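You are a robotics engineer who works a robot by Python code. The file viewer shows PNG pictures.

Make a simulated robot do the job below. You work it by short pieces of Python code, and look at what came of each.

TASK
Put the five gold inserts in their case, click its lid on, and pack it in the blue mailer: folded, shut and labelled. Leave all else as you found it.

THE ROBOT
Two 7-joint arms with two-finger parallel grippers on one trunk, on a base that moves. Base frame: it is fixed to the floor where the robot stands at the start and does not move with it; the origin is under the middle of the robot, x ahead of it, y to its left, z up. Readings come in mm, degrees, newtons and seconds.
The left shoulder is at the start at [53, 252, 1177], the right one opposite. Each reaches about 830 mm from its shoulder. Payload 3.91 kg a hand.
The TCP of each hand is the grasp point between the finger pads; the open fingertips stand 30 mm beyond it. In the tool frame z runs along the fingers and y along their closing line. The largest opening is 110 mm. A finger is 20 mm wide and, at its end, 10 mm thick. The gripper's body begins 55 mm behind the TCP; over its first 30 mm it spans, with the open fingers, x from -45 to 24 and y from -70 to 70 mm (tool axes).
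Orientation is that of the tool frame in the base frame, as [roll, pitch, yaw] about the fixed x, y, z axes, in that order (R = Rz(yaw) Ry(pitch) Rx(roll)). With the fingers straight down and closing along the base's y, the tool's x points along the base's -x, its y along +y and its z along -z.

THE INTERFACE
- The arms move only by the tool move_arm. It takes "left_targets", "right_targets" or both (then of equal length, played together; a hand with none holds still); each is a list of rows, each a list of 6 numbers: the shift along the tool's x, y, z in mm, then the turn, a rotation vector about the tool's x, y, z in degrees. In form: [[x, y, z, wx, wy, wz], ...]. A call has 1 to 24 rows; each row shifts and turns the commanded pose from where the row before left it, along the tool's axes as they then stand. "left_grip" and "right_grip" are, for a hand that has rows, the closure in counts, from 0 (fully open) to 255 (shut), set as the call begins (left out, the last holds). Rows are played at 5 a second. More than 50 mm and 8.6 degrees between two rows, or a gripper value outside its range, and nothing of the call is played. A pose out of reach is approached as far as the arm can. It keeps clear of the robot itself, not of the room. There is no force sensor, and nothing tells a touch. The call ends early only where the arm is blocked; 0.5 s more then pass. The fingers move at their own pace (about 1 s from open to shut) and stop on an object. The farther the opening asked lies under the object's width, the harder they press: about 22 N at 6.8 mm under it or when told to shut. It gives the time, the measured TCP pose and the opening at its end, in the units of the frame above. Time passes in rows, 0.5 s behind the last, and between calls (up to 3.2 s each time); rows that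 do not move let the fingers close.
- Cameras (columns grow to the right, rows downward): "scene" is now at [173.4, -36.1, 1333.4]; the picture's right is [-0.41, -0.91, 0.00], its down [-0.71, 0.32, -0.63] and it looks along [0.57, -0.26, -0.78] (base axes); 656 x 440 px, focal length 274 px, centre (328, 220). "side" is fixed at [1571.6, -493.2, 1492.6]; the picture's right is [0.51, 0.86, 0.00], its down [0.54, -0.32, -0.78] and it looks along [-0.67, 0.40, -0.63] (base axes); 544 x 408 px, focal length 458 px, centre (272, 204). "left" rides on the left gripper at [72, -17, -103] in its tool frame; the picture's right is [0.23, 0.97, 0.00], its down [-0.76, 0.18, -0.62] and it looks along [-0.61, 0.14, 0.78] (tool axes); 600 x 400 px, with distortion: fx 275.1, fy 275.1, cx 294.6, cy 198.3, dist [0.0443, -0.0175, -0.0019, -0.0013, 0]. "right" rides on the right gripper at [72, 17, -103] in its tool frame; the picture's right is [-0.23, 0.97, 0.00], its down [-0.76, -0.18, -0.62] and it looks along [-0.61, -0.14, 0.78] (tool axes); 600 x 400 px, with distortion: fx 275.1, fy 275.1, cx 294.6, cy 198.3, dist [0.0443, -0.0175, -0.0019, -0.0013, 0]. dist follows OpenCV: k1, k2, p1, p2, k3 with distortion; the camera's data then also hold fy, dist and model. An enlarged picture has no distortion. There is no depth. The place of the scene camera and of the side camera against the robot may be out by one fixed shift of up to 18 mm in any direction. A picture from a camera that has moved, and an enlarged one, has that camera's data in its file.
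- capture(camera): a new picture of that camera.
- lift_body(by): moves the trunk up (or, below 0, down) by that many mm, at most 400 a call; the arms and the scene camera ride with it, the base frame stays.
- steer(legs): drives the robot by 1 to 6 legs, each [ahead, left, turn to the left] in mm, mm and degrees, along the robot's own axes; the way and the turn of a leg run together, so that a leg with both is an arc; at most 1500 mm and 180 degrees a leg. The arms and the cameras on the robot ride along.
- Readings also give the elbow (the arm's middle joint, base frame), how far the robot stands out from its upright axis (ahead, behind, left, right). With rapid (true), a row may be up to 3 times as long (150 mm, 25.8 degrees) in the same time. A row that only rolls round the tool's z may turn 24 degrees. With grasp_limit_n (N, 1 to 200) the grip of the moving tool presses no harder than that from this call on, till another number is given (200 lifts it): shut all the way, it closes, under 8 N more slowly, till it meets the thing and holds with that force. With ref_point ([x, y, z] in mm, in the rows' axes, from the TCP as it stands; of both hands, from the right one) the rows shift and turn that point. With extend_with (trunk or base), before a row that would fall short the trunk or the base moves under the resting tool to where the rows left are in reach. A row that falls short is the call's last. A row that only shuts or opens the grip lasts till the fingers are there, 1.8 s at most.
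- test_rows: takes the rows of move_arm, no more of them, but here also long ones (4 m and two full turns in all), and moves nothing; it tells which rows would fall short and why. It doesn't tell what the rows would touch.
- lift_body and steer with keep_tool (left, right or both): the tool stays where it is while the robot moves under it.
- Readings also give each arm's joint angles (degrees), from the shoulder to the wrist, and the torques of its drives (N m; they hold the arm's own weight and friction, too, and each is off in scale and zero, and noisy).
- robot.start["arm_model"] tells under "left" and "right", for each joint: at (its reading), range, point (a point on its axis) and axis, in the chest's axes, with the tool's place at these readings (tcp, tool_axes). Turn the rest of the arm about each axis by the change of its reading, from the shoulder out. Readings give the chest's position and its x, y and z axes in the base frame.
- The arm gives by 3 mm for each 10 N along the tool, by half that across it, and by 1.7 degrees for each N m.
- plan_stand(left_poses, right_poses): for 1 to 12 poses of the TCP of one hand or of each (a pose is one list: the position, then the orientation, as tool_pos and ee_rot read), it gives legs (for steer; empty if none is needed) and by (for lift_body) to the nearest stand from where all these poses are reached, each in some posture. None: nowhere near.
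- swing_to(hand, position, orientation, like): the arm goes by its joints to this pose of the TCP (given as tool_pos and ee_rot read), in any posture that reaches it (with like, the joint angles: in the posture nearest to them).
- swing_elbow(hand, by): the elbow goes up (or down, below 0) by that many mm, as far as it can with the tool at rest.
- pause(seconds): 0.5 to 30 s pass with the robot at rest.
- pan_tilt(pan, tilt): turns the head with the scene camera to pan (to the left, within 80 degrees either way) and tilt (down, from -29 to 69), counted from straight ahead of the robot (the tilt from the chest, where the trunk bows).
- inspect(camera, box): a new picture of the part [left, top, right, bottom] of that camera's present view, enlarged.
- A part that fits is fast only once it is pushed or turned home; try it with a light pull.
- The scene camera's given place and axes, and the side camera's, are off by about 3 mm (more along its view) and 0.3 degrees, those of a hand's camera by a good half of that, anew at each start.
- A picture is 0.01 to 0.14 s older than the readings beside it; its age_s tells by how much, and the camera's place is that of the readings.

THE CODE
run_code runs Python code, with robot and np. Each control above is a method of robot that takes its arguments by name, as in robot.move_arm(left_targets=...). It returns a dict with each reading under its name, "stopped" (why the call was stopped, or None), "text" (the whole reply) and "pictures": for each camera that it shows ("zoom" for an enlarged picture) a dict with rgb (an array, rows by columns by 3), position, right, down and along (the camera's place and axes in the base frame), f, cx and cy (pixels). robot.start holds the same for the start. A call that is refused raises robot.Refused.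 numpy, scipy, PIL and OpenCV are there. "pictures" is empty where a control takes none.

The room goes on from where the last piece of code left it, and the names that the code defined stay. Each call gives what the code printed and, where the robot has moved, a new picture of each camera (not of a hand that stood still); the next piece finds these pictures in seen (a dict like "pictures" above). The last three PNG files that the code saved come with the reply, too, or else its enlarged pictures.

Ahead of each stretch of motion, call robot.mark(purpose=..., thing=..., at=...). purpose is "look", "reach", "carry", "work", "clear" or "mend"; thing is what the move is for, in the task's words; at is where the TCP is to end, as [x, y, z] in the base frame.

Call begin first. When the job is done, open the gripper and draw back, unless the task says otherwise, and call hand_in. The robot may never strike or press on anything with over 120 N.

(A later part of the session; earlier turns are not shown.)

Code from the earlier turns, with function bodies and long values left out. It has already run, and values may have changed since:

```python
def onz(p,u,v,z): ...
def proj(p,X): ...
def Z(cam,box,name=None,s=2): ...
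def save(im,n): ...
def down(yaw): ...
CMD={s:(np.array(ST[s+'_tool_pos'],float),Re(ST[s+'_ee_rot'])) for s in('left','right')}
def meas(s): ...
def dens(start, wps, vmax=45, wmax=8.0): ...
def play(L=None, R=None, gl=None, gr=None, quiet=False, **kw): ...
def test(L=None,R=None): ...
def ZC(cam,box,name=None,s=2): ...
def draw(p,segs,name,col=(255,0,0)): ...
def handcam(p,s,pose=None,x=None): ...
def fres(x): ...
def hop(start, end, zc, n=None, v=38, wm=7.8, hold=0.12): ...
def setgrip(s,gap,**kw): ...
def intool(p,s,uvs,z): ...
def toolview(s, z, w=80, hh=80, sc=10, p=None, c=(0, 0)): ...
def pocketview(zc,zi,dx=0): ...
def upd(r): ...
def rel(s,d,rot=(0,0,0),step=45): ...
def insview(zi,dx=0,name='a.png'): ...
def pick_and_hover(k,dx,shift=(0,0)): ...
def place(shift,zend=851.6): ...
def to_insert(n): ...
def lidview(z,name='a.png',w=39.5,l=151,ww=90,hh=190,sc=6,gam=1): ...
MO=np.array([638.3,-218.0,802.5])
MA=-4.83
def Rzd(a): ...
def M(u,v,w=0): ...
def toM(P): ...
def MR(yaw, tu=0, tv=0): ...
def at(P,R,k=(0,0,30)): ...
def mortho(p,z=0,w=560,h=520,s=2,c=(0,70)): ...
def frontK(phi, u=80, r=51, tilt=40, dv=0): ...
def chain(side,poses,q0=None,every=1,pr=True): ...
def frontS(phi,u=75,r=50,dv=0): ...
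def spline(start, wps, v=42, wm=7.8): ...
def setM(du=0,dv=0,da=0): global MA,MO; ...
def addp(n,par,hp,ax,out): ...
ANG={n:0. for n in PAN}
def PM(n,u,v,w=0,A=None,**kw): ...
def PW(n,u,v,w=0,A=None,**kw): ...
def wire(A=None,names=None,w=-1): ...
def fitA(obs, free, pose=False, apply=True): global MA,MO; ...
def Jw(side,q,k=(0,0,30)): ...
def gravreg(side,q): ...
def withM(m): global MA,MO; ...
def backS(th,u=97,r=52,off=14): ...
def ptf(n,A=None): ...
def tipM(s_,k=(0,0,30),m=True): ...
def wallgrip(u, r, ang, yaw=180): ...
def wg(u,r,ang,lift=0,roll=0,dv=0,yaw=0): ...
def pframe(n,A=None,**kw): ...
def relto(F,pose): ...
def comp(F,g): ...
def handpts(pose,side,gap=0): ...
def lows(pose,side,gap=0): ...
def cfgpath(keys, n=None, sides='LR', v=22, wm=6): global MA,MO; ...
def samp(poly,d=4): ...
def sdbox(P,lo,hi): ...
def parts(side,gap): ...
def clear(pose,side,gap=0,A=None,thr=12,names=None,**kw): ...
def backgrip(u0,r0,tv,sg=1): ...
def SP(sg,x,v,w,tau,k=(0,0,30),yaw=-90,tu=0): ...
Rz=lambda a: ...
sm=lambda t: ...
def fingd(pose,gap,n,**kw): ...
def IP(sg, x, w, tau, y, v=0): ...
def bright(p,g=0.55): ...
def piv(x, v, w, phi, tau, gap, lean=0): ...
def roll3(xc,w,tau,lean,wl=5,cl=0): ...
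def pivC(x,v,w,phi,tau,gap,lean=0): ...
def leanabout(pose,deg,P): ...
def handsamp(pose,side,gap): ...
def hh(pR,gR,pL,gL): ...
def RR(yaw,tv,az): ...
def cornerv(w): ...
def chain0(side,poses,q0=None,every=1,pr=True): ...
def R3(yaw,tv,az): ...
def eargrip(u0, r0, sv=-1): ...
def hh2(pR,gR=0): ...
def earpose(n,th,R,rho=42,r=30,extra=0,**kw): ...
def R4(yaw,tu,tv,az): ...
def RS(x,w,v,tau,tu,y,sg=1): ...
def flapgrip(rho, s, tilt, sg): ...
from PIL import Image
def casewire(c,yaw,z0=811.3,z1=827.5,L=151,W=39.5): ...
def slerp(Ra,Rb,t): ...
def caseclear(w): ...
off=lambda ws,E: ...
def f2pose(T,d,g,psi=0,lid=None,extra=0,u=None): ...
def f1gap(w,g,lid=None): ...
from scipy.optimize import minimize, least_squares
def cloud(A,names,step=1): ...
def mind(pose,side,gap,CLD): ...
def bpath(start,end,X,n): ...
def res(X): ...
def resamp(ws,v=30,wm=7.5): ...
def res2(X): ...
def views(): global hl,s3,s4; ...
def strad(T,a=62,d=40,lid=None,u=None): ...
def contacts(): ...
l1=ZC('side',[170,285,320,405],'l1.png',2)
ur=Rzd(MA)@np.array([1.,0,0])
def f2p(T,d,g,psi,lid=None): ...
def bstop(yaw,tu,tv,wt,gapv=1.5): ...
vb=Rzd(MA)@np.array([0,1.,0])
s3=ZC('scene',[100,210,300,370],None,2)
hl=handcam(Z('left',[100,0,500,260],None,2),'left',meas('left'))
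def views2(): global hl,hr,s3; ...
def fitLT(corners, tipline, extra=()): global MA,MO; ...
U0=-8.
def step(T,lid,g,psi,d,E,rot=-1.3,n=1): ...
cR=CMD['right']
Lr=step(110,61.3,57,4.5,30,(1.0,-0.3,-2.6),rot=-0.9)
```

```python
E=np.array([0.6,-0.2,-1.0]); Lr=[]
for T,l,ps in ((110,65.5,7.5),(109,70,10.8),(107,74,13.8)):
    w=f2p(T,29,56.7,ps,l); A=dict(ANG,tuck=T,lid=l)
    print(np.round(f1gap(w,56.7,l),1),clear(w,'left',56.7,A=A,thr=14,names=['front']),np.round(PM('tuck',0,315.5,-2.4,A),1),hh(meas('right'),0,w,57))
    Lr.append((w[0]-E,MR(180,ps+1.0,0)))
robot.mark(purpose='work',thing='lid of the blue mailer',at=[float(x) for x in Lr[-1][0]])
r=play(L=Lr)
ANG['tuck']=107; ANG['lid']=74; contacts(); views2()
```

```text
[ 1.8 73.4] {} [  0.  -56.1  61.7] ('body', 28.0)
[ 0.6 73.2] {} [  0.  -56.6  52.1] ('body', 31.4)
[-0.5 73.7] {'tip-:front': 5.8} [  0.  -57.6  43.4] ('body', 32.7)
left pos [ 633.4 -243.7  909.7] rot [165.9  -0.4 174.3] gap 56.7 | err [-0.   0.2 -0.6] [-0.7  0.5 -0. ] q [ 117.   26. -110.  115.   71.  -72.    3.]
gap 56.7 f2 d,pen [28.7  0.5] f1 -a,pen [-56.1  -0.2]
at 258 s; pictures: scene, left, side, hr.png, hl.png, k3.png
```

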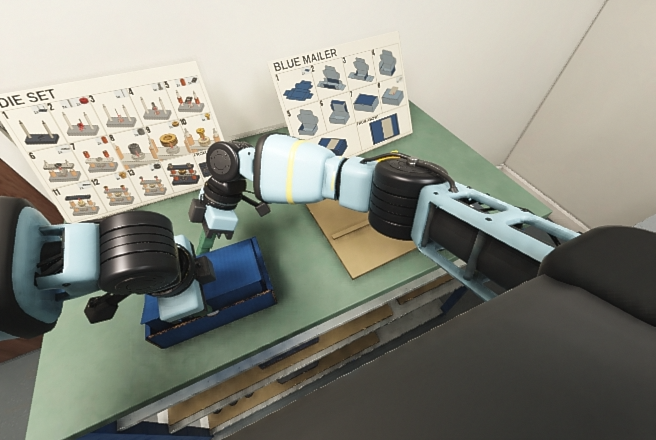

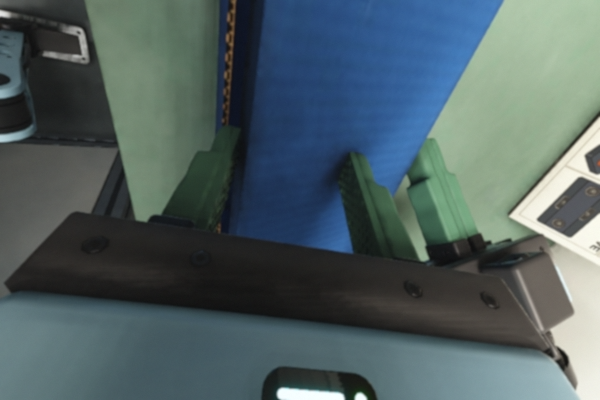

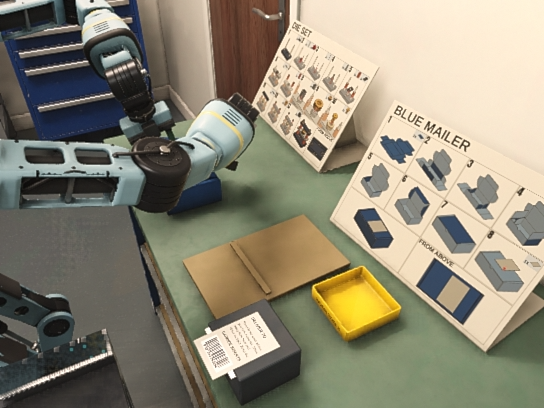

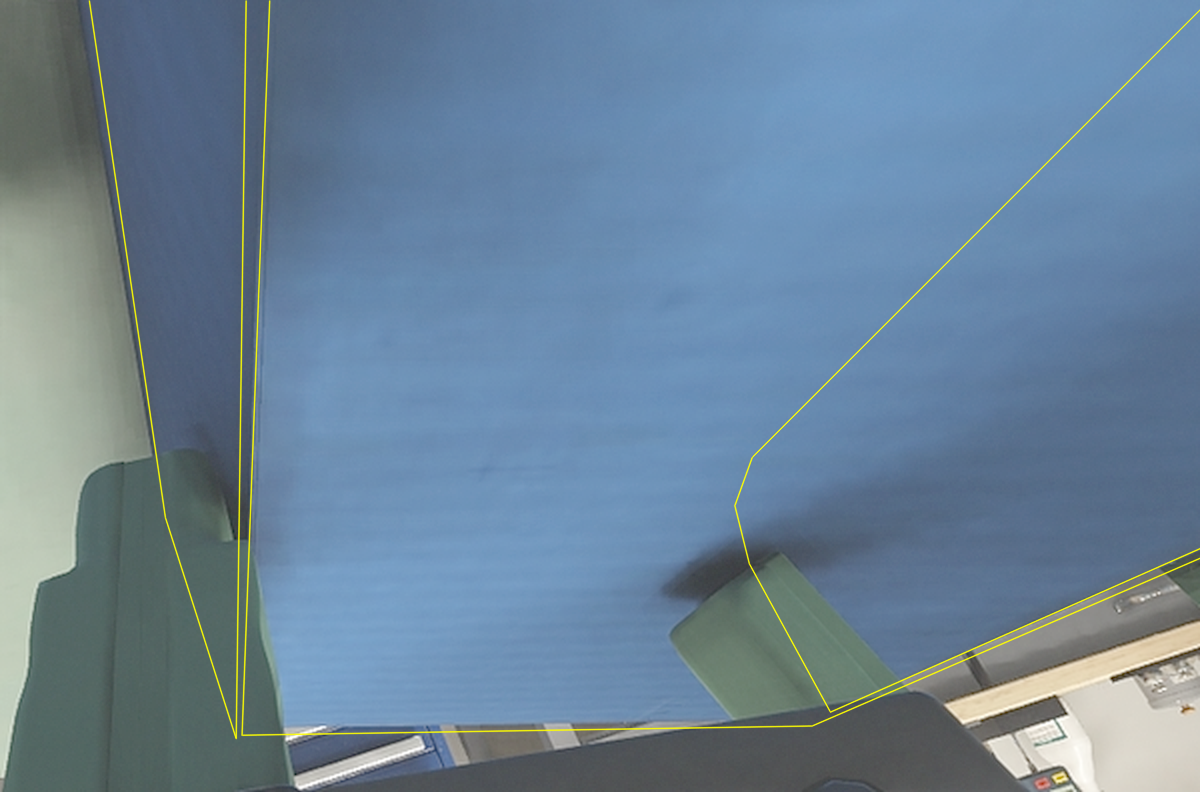

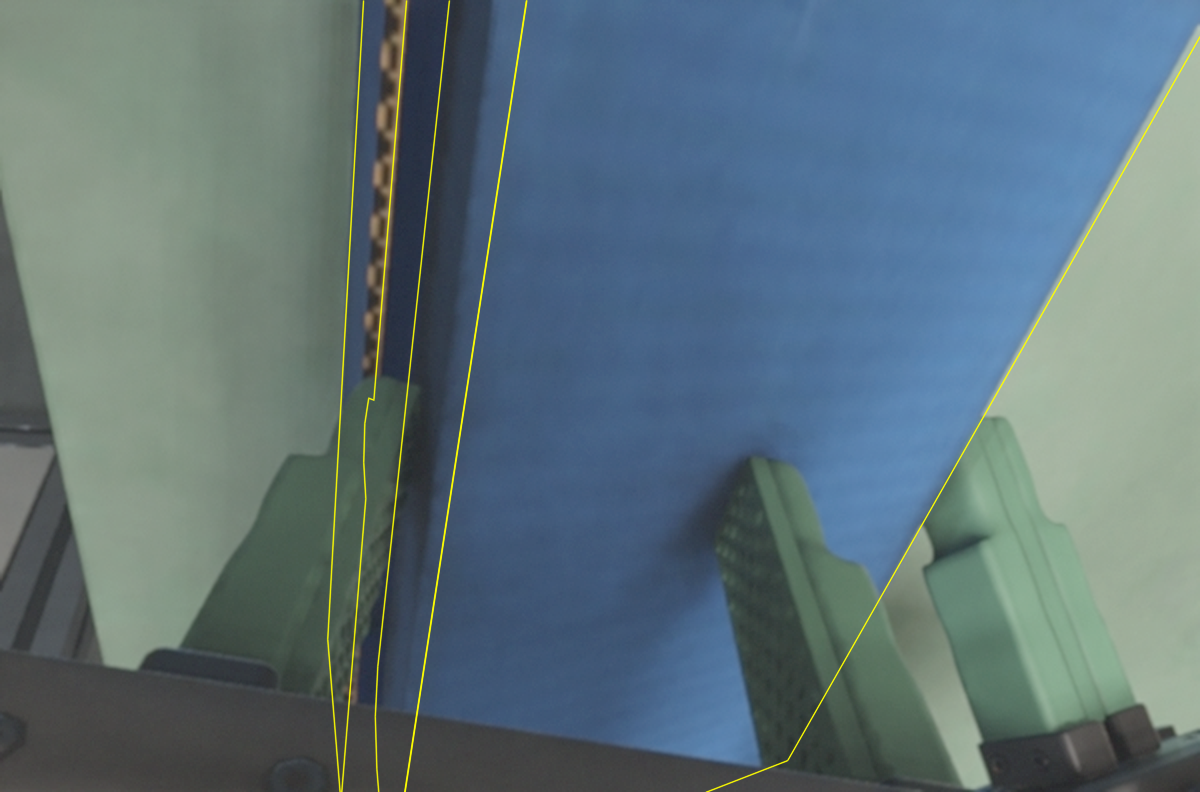

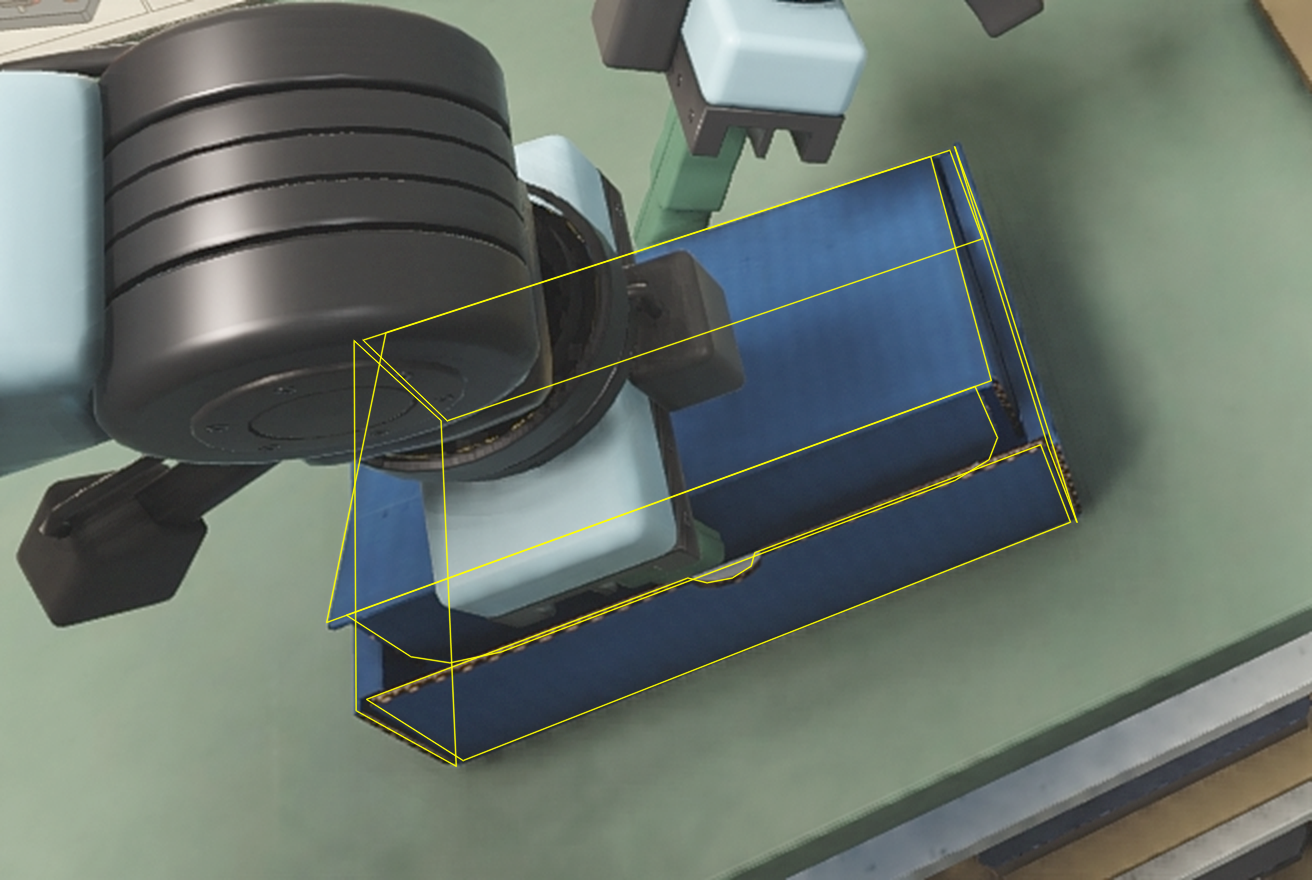

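```python
def f1p(lid,a,g,psi,pen=0):
    return at(PW('lid',U0,259-a,-2.4+pen,dict(ANG,lid=lid)),MR(180,psi,0),(0,g/2,30))
Lr=[]
for l,ps,Ez in ((74.5,7.5,-0.5),(76,3,0),(81,0,0.3),(86,-1,0.8),(90,-1,1.2),(92,-1,1.5)):
    w=f1p(l,56,77,ps); A=dict(ANG,tuck=100,lid=l)
    print(l,np.round(toM(w[0]),1),clear(w,'left',77,A=A,thr=14,names=['front']),hh(meas('right'),0,w,77))
    Lr.append((w[0]-np.array([0.8,1.5,Ez]),MR(180,ps+0.7,0)))
robot.mark(purpose='work',thing='lid of the blue mailer',at=[float(x) for x in Lr[-1][0]])
r=play(L=Lr,gl=77)
ANG['tuck']=90; ANG['lid']=91.5; contacts(); views2()
```

```text
74.5 [ -8.  -44.5 109. ] {} ('body', 30.2)
76 [ -8.  -43.  110.4] {} ('body', 26.2)
81 [ -8.  -43.  106.2] {} ('body', 21.4)
86 [ -8.  -43.4 100.5] {} ('body', 17.4)
90 [ -8.  -43.8  95.4] {} ('body', 14.5)
92 [ -8.  -43.8  92.8] {} ('body', 13.0)
left pos [ 633.6 -250.2  894.6] rot [-179.8   -0.7  174.3] gap 76.7 | err [1.1 2.  0.8] [ 0.2  0.7 -0. ] q [ 115.   24. -109.  107.   87.  -73.   -9.]
gap 76.7 f2 d,pen [ -1.5 -18.5] f1 -a,pen [-56.8   0.8]
at 259 s; pictures: scene, left, side, hr.png, hl.png, k3.png
```

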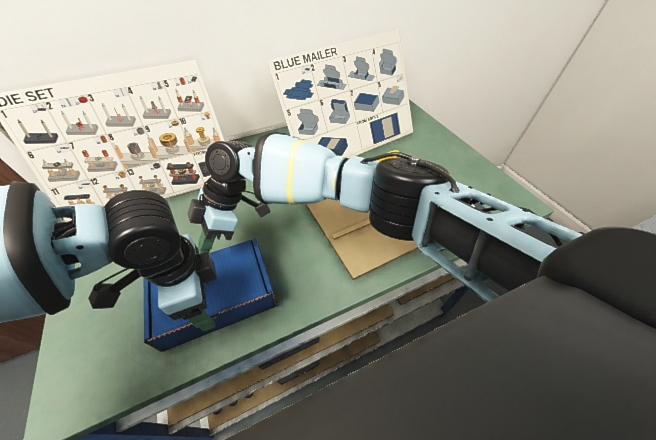

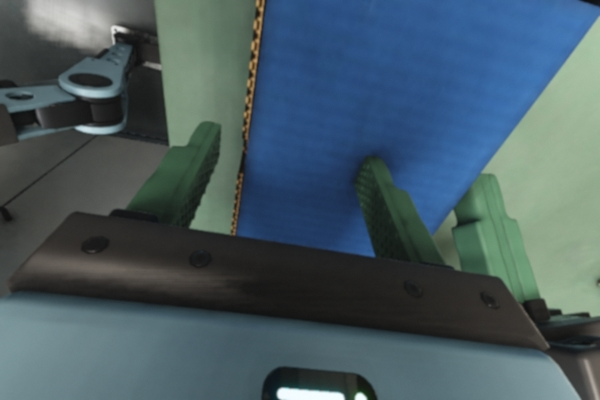

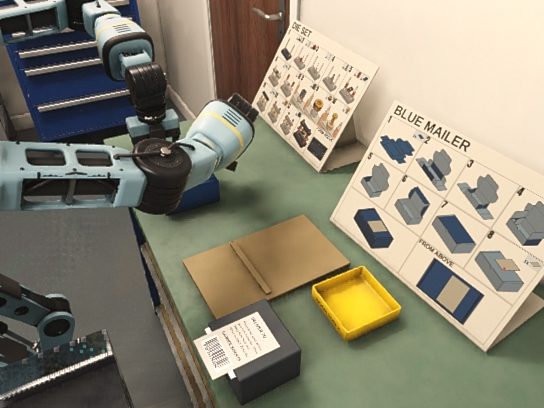

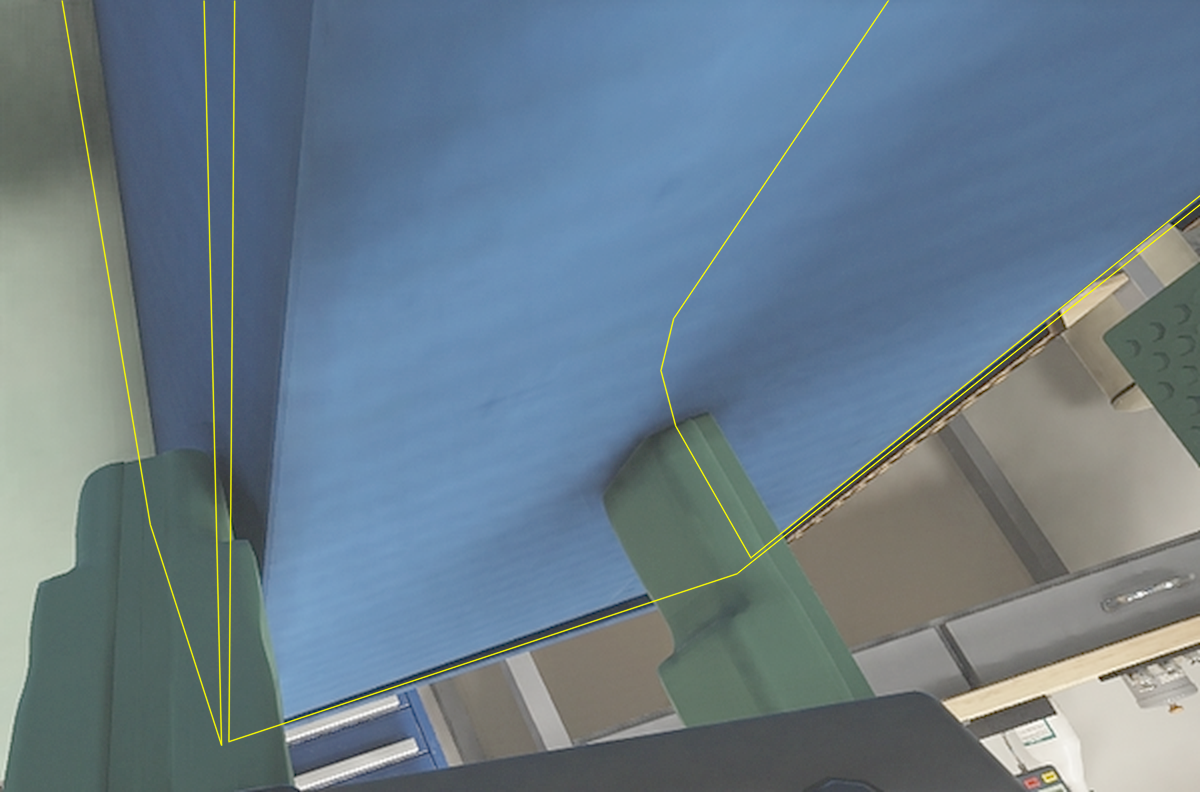

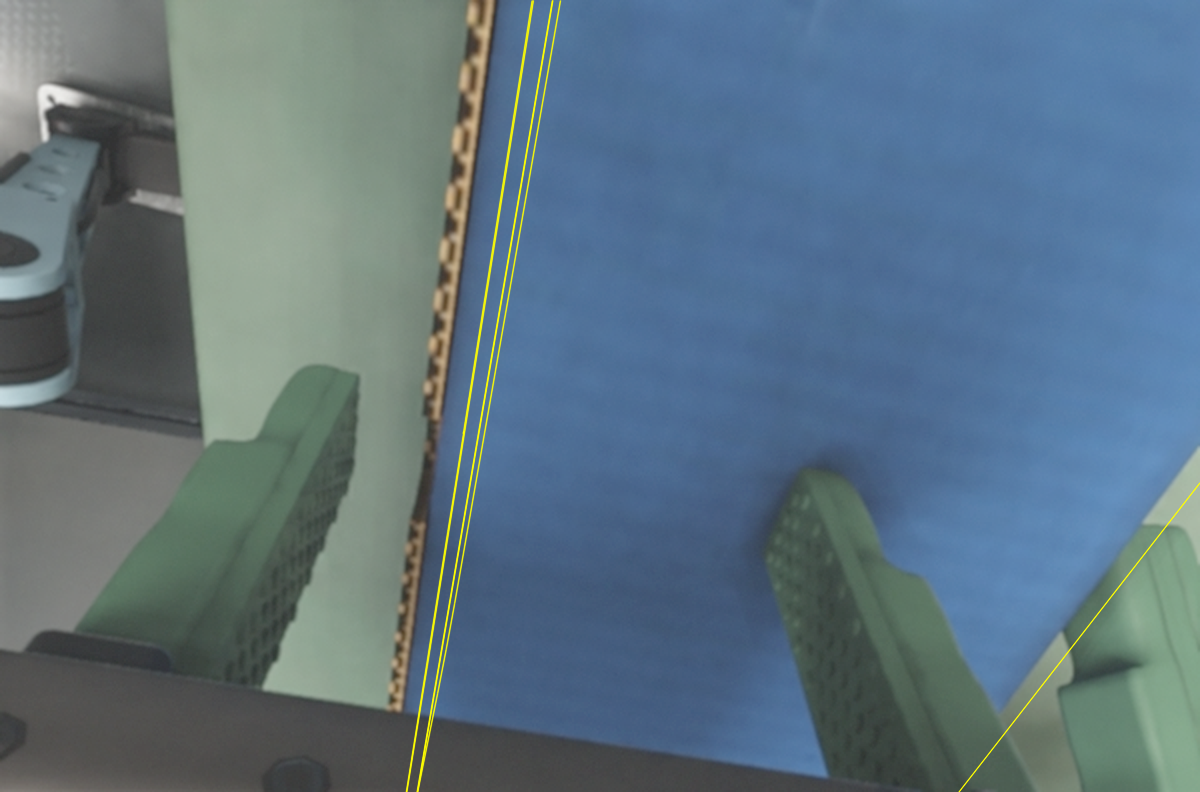

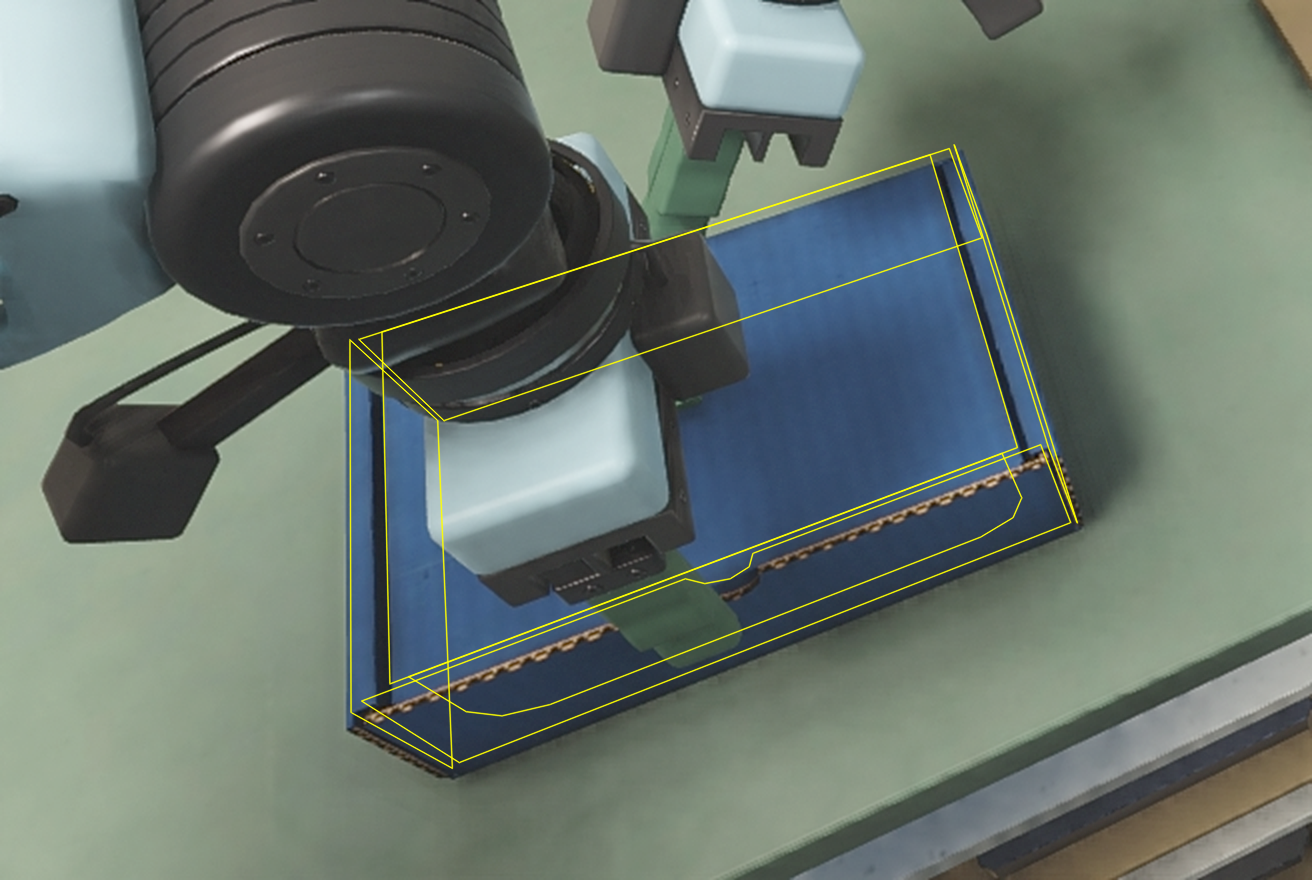

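```python
zl=875.5
cs=[onz(l1,*px,zl) for px in ((628,184),(782,417),(328,644),(194,379))]; print(np.round(cs,1))
print('bar',[np.round(onz(l1,*px,zl-1),1) for px in ((272,298),(300,288),(450,638),(480,625))])
print('disp',[np.round(onz(l1,*px,zl-1),1) for px in ((293,265),(684,92),(926,438),(510,655))])
cs=np.array(cs); print(np.linalg.norm(cs[0]-cs[1]),np.linalg.norm(cs[2]-cs[3]),np.linalg.norm(cs[1]-cs[2]),np.linalg.norm(cs[0]-cs[3]))
ax=(cs[0]+cs[1]-cs[2]-cs[3]); ax/=np.linalg.norm(ax); LY=np.degrees(np.arctan2(ax[1],ax[0]))-90; print('yaw',LY)
LN=(cs[2]+cs[3])/2
RL=down(LY-90); LG=LN+ax*14+[0,0,26]; preLab=(LG+[0,0,42],RL)
c0=CMD['right']; zb=c0[1][:,2]
WLab=spline(c0,[(c0[0]-zb*45+vb*12,c0[1]),((860,-170,975),slerp(c0[1],RL,.4)),((1130,-340,990),slerp(c0[1],RL,.95)),preLab],v=45)
print(len(WLab)); chain0('right',WLab+[(LG,RL)],every=3); print(test(R=WLab+[(LG,RL)]))
print([(clear(w,'right',100,thr=10),hh(w,100,meas('left'),77)[1]) for w in WLab[:5]])
im=Image.new('RGB',(1256,840))
P0=robot.start['pictures']
im.paste(Image.fromarray(P0['scene']['rgb']),(0,0)); im.paste(Image.fromarray(P0['side']['rgb']),(660,0))
im.paste(Image.fromarray(P0['left']['rgb']),(0,440)); im.paste(Image.fromarray(P0['right']['rgb']),(656,440)); im.save('all.png')
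```

```text
[[1149.7 -269.2  875.5]
 [1225.1 -271.3  875.5]
 [1223.  -384.5  875.5]
 [1146.9 -382.8  875.5]]
bar [array([1134.9, -357.8,  874.5]), array([1135.7, -350.9,  874.5]), array([1234.6, -361.2,  874.5]), array([1235.2, -354.2,  874.5])]
disp [array([1128.8, -349.6,  874.5]), array([1131.2, -242.5,  874.5]), array([1246. , -245.6,  874.5]), array([1244.7, -351.9,  874.5])]
75.43013137799386 76.160296720619 113.23161735642746 113.65861822054038
yaw -1.2508237241930544
15
0 [ 94.   9. -78.  57. 102. -72. -49.] 0.0 elbow [ 984. -343. 1076.] wrist [ 798.  -97. 1054.]
3 [ 99.  29. -79.  83.  99. -72. -20.] 0.0 elbow [1095. -372. 1110.] wrist [ 887. -144. 1116.]
6 [103.  48. -81. 102.  95. -76.   4.] 0.0 elbow [1180. -433. 1139.] wrist [ 968. -208. 1151.]
9 [105.  66. -82. 114.  93. -82.  19.] 0.0 elbow [1239. -518. 1160.] wrist [1048. -276. 1169.]
12 [105.  83. -84. 119.  90. -86.  25.] 0.0 elbow [1267. -613. 1170.] wrist [1129. -336. 1164.]
15 [ 98.  90. -91. 116.  83. -76.  23.] 0.0 elbow [1270. -656. 1169.] wrist [1185. -370. 1092.]
every row is in reach
[({}, 18.9), ({}, 43.5), ({}, 61.8), ({}, 82.5), ({}, 104.7)]
at 259 s; pictures: scene, side, all.png
```

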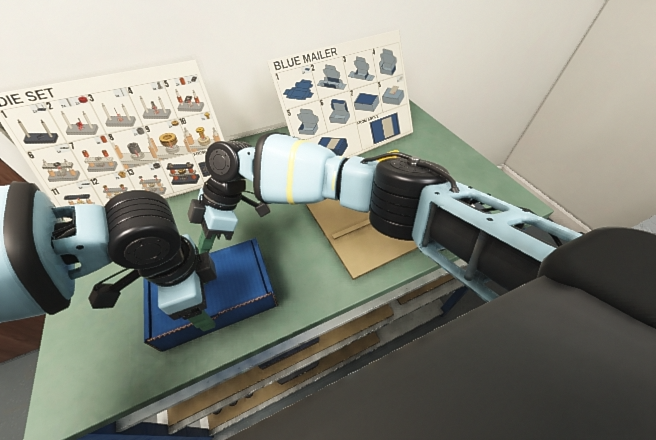

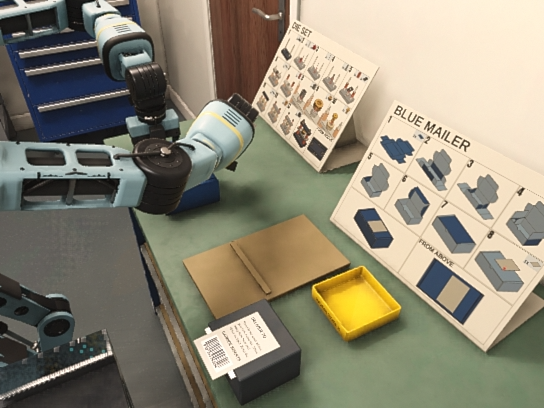

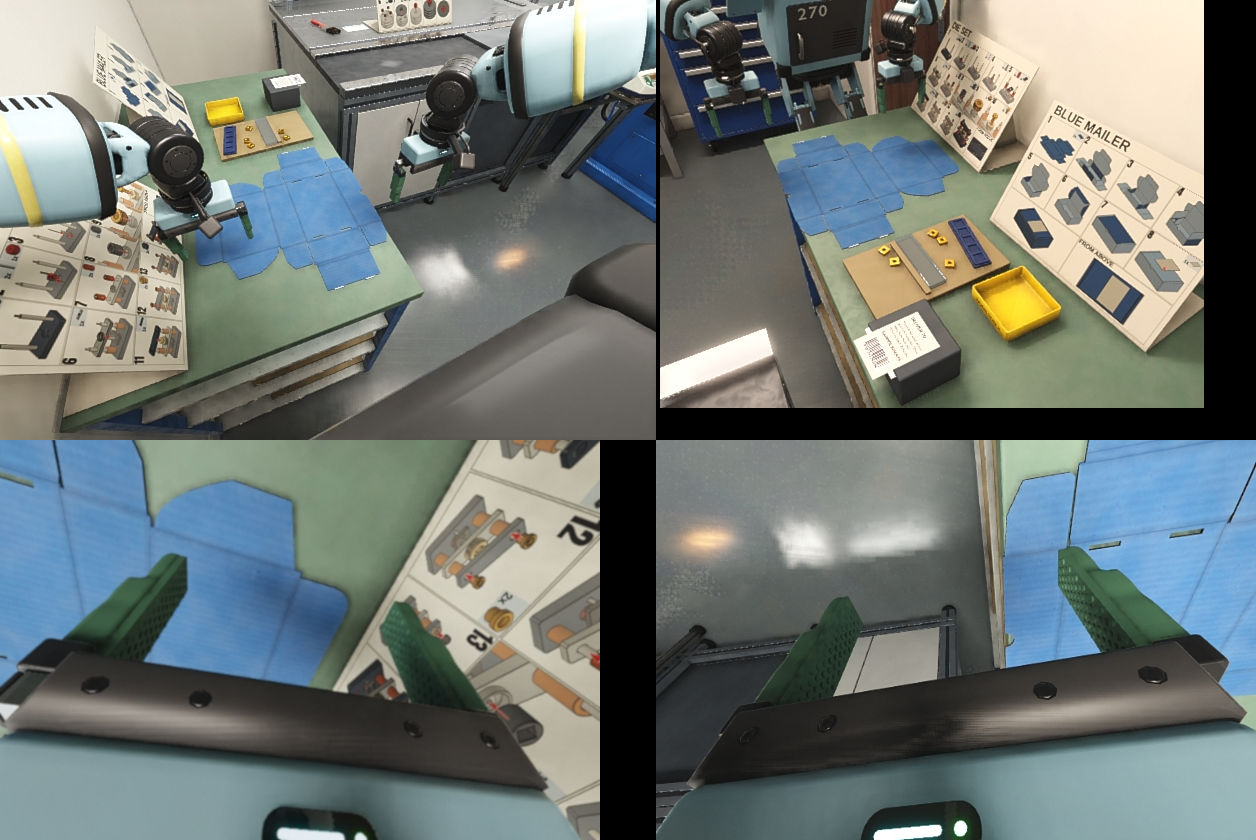

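```python
p0=P0['scene']
for px in ((379,34),(453,23),(320,25),(345,28),(343,95),(312,62),(490,45),(275,22)):
    print(px,np.round(onz(p0,*px,868)))
Image.fromarray(p0['rgb'][0:130,260:520]).resize((1300,650),Image.LANCZOS).save('all.png')
```

```text
(379, 34) [1453. -887.  868.]
(453, 23) [ 1432. -1318.   868.]
(320, 25) [1688. -682.  868.]
(345, 28) [1596. -777.  868.]
(343, 95) [ 994. -467.  868.]
(312, 62) [1289. -473.  868.]
(490, 45) [ 1127. -1267.   868.]
(275, 22) [1828. -488.  868.]
at 259 s; pictures: all.png
```

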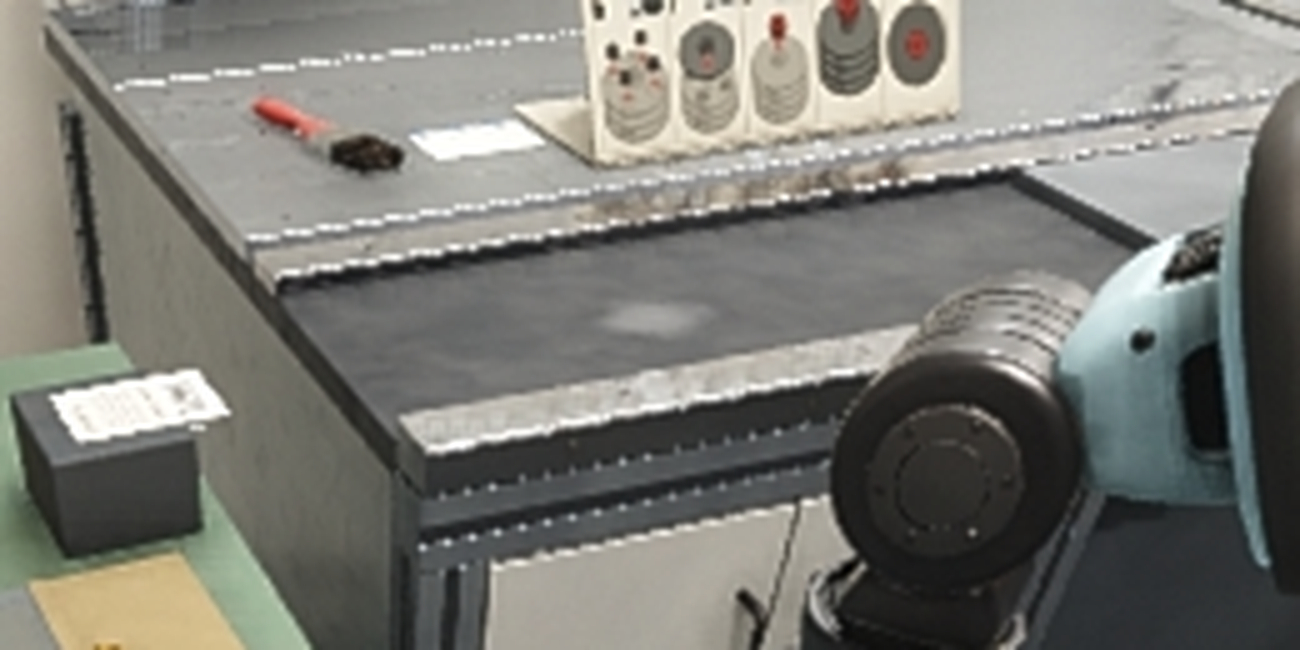

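```python
cL=CMD['left']; c0=CMD['right']; zb=c0[1][:,2]
robot.mark(purpose='clear',thing='lid of the blue mailer',at=[float(x) for x in cL[0]+[0,0,22]])
r=play(L=[(cL[0]+[0,0,4],cL[1]),(cL[0]+[0,0,12],cL[1]),(cL[0]+[0,0,22],cL[1])],R=[(c0[0]-zb*6+vb*7,c0[1]),(c0[0]-zb*28+vb*9+ur*4,c0[1]),(c0[0]-zb*52+vb*5+ur*18,c0[1])])
s3=ZC('scene',[120,225,290,360],None,2); save(bright(s3,.6)['rgb'],'k3.png')
hr=handcam(Z('right',[250,0,600,230],None,2),'right',meas('right')); save(bright(hr,.6)['rgb'],'hr.png')
hl=handcam(Z('left',[200,0,560,240],None,2),'left',meas('left')); save(bright(hl,.6)['rgb'],'hl.png')
```

```text
left pos [ 633.8 -251.7  913.4] rot [-179.3   -0.8  174.3] gap 76.7 | err [ 1.3  0.5 -2.4] [-0.3  0.8 -0. ] q [ 116.   25. -107.  107.   89.  -75.   -9.]
right pos [ 711.9 -119.1  917.2] rot [167.8  34.9  -5.7] gap 0.2 | err [ 4.  -0.4  3.7] [-0.2 -0.1  0.1] q [ 95.  11. -75.  58. 103. -75. -53.]
at 261 s; pictures: scene, right, left, side, k3.png, hr.png, hl.png
```

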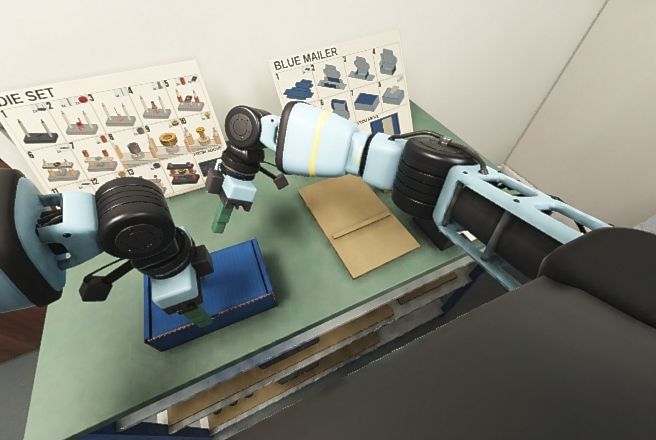

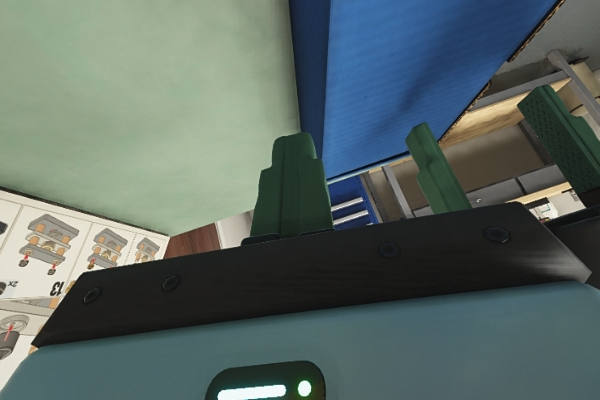

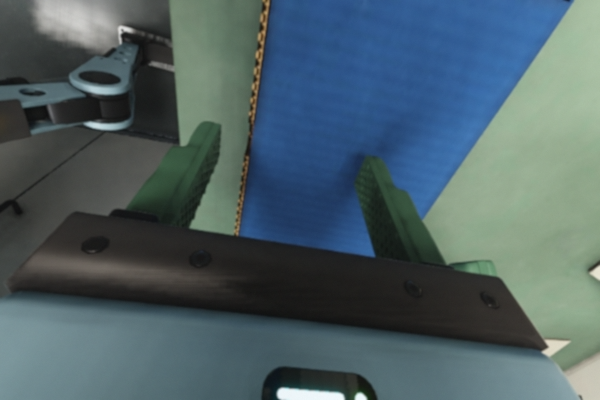

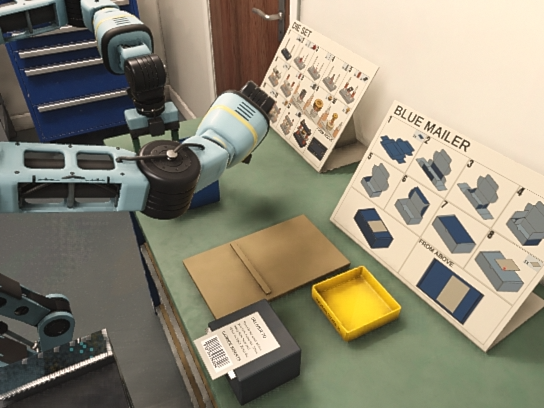

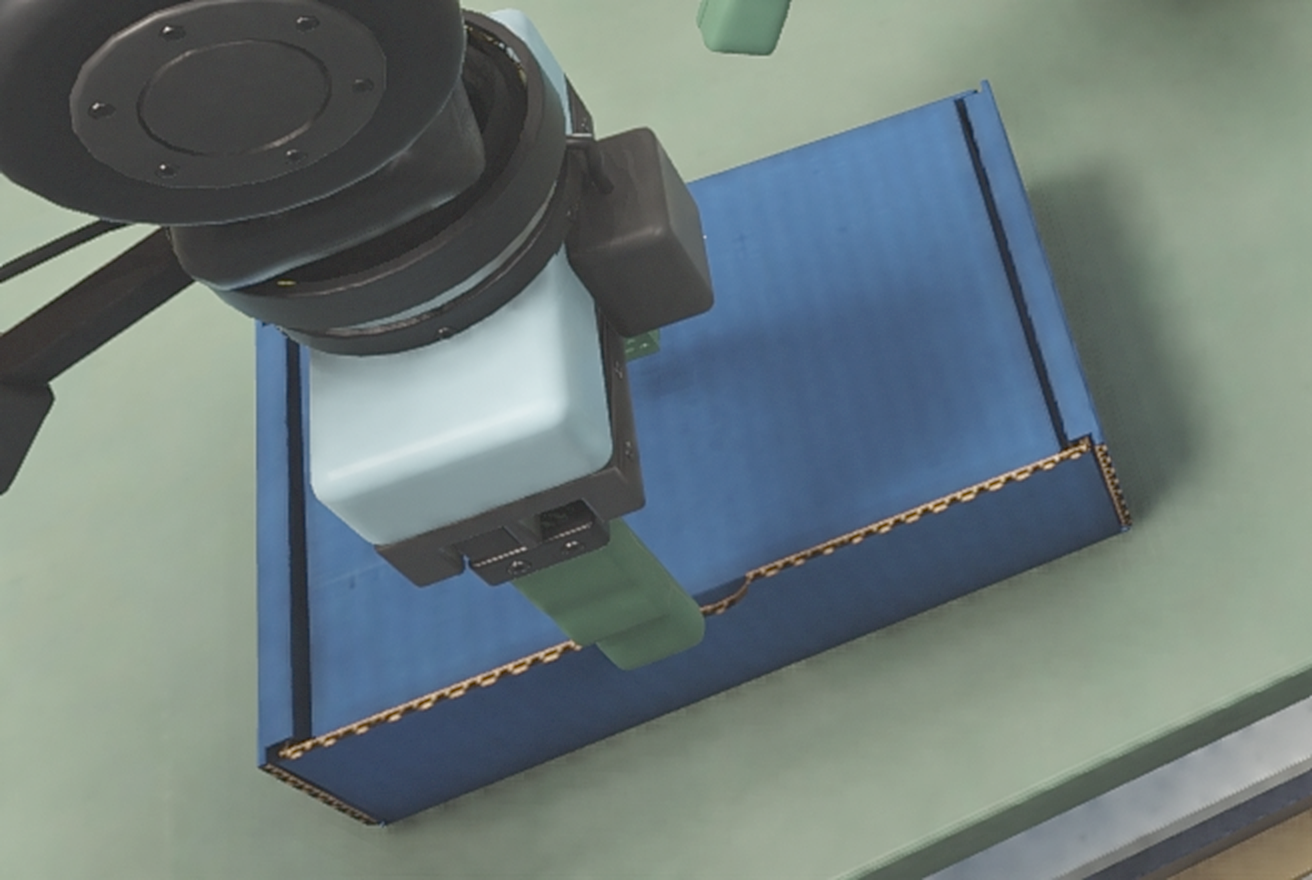

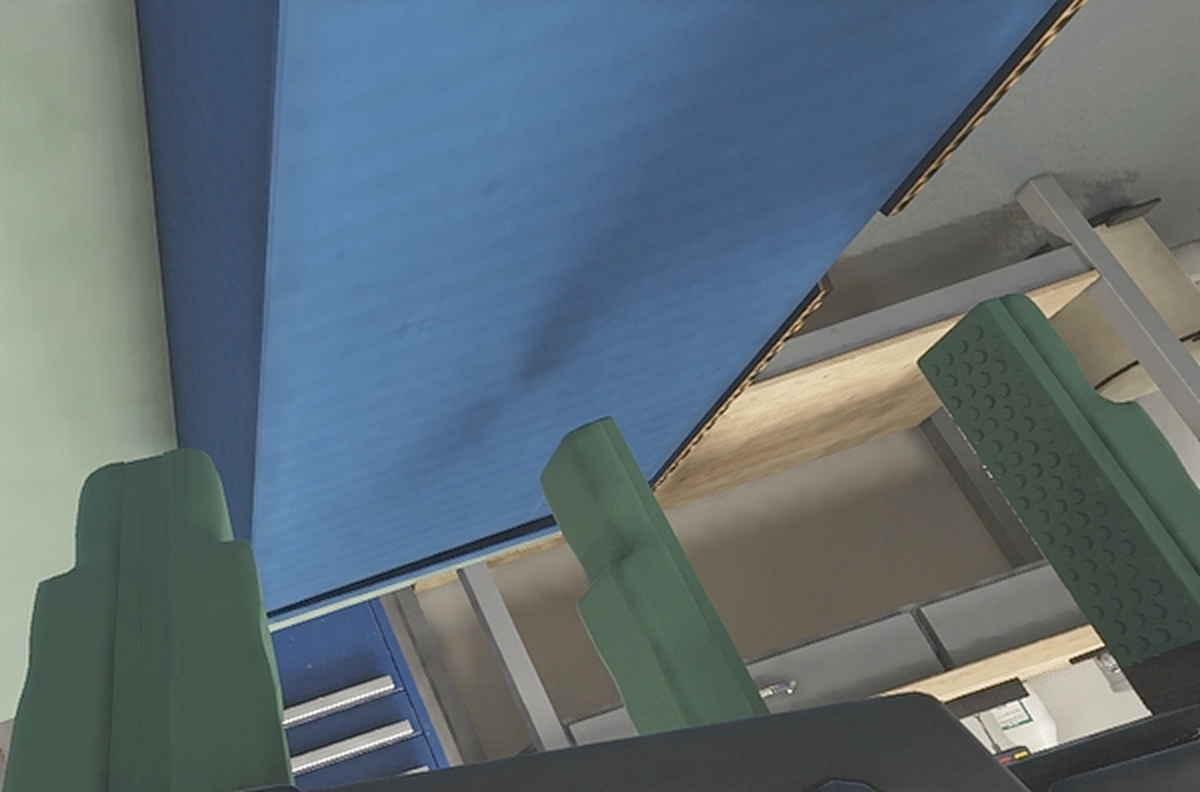

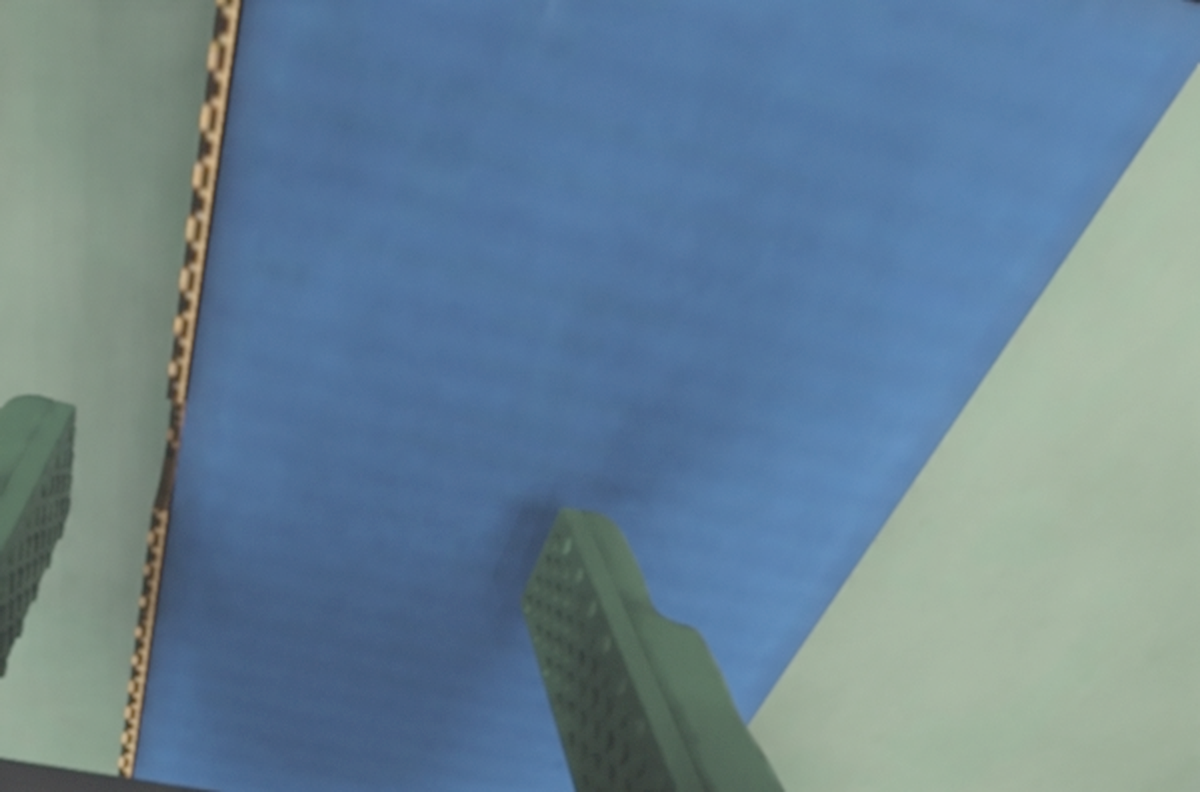

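```python
c0=CMD['right']; cL=CMD['left']
WLab=spline(c0,[((850,-165,975),slerp(c0[1],RL,.35)),((1130,-340,995),slerp(c0[1],RL,.95)),preLab],v=45)
WLp=spline(cL,[(cL[0]+[-15,0,55],cL[1]),(M(-215,-45,205),MR(180,0,0))],v=30)
print(len(WLab),len(WLp),[hh(a,100,b,110)[1] for a,b in zip(WLab,WLp)][:4],clear(WLab[0],'right',60,thr=15))
tt=test(L=WLp+[WLp[-1]]*(len(WLab)-len(WLp)),R=WLab); print(tt)
if 'every row' in tt:
    robot.mark(purpose='reach',thing='label',at=[float(x) for x in LG])
    r=play(L=WLp,R=WLab,gr=100,gl=110)
    def labwire(z=zl): return [[np.r_[c[:2],z] for c in list(cs)+[cs[0]]]]
    hr=handcam(Z('right',[100,0,500,260],None,2),'right',meas('right')); draw(hr,labwire(),'hr.png')
    s3=ZC('scene',[120,225,290,360],None,2); save(bright(s3,.6)['rgb'],'k3.png')
    s4=ZC('side',[120,125,240,230],None,2); save(bright(s4,.6)['rgb'],'k4.png')
```

```text
14 8 [75.4, 125.4, 173.8, 222.8] {}
every row is in reach
left pos [ 429.6 -231.3 1007.9] rot [-179.3   -0.8  174.3] gap 109.7 | err [2.3 0.  0.4] [-0.6  0.9 -0. ] q [ 129.   58. -107.  116.   97.  -85.  -36.]
right pos [1188.6 -367.7  944.3] rot [-180.     0.   -91.5] gap 100.6 | err [3.4 2.  0.8] [-0.  -0.  -0.2] q [ 98.  92. -83. 117.  87. -83.  23.]
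at 264 s; pictures: scene, right, left, side, hr.png, k3.png, k4.png
```

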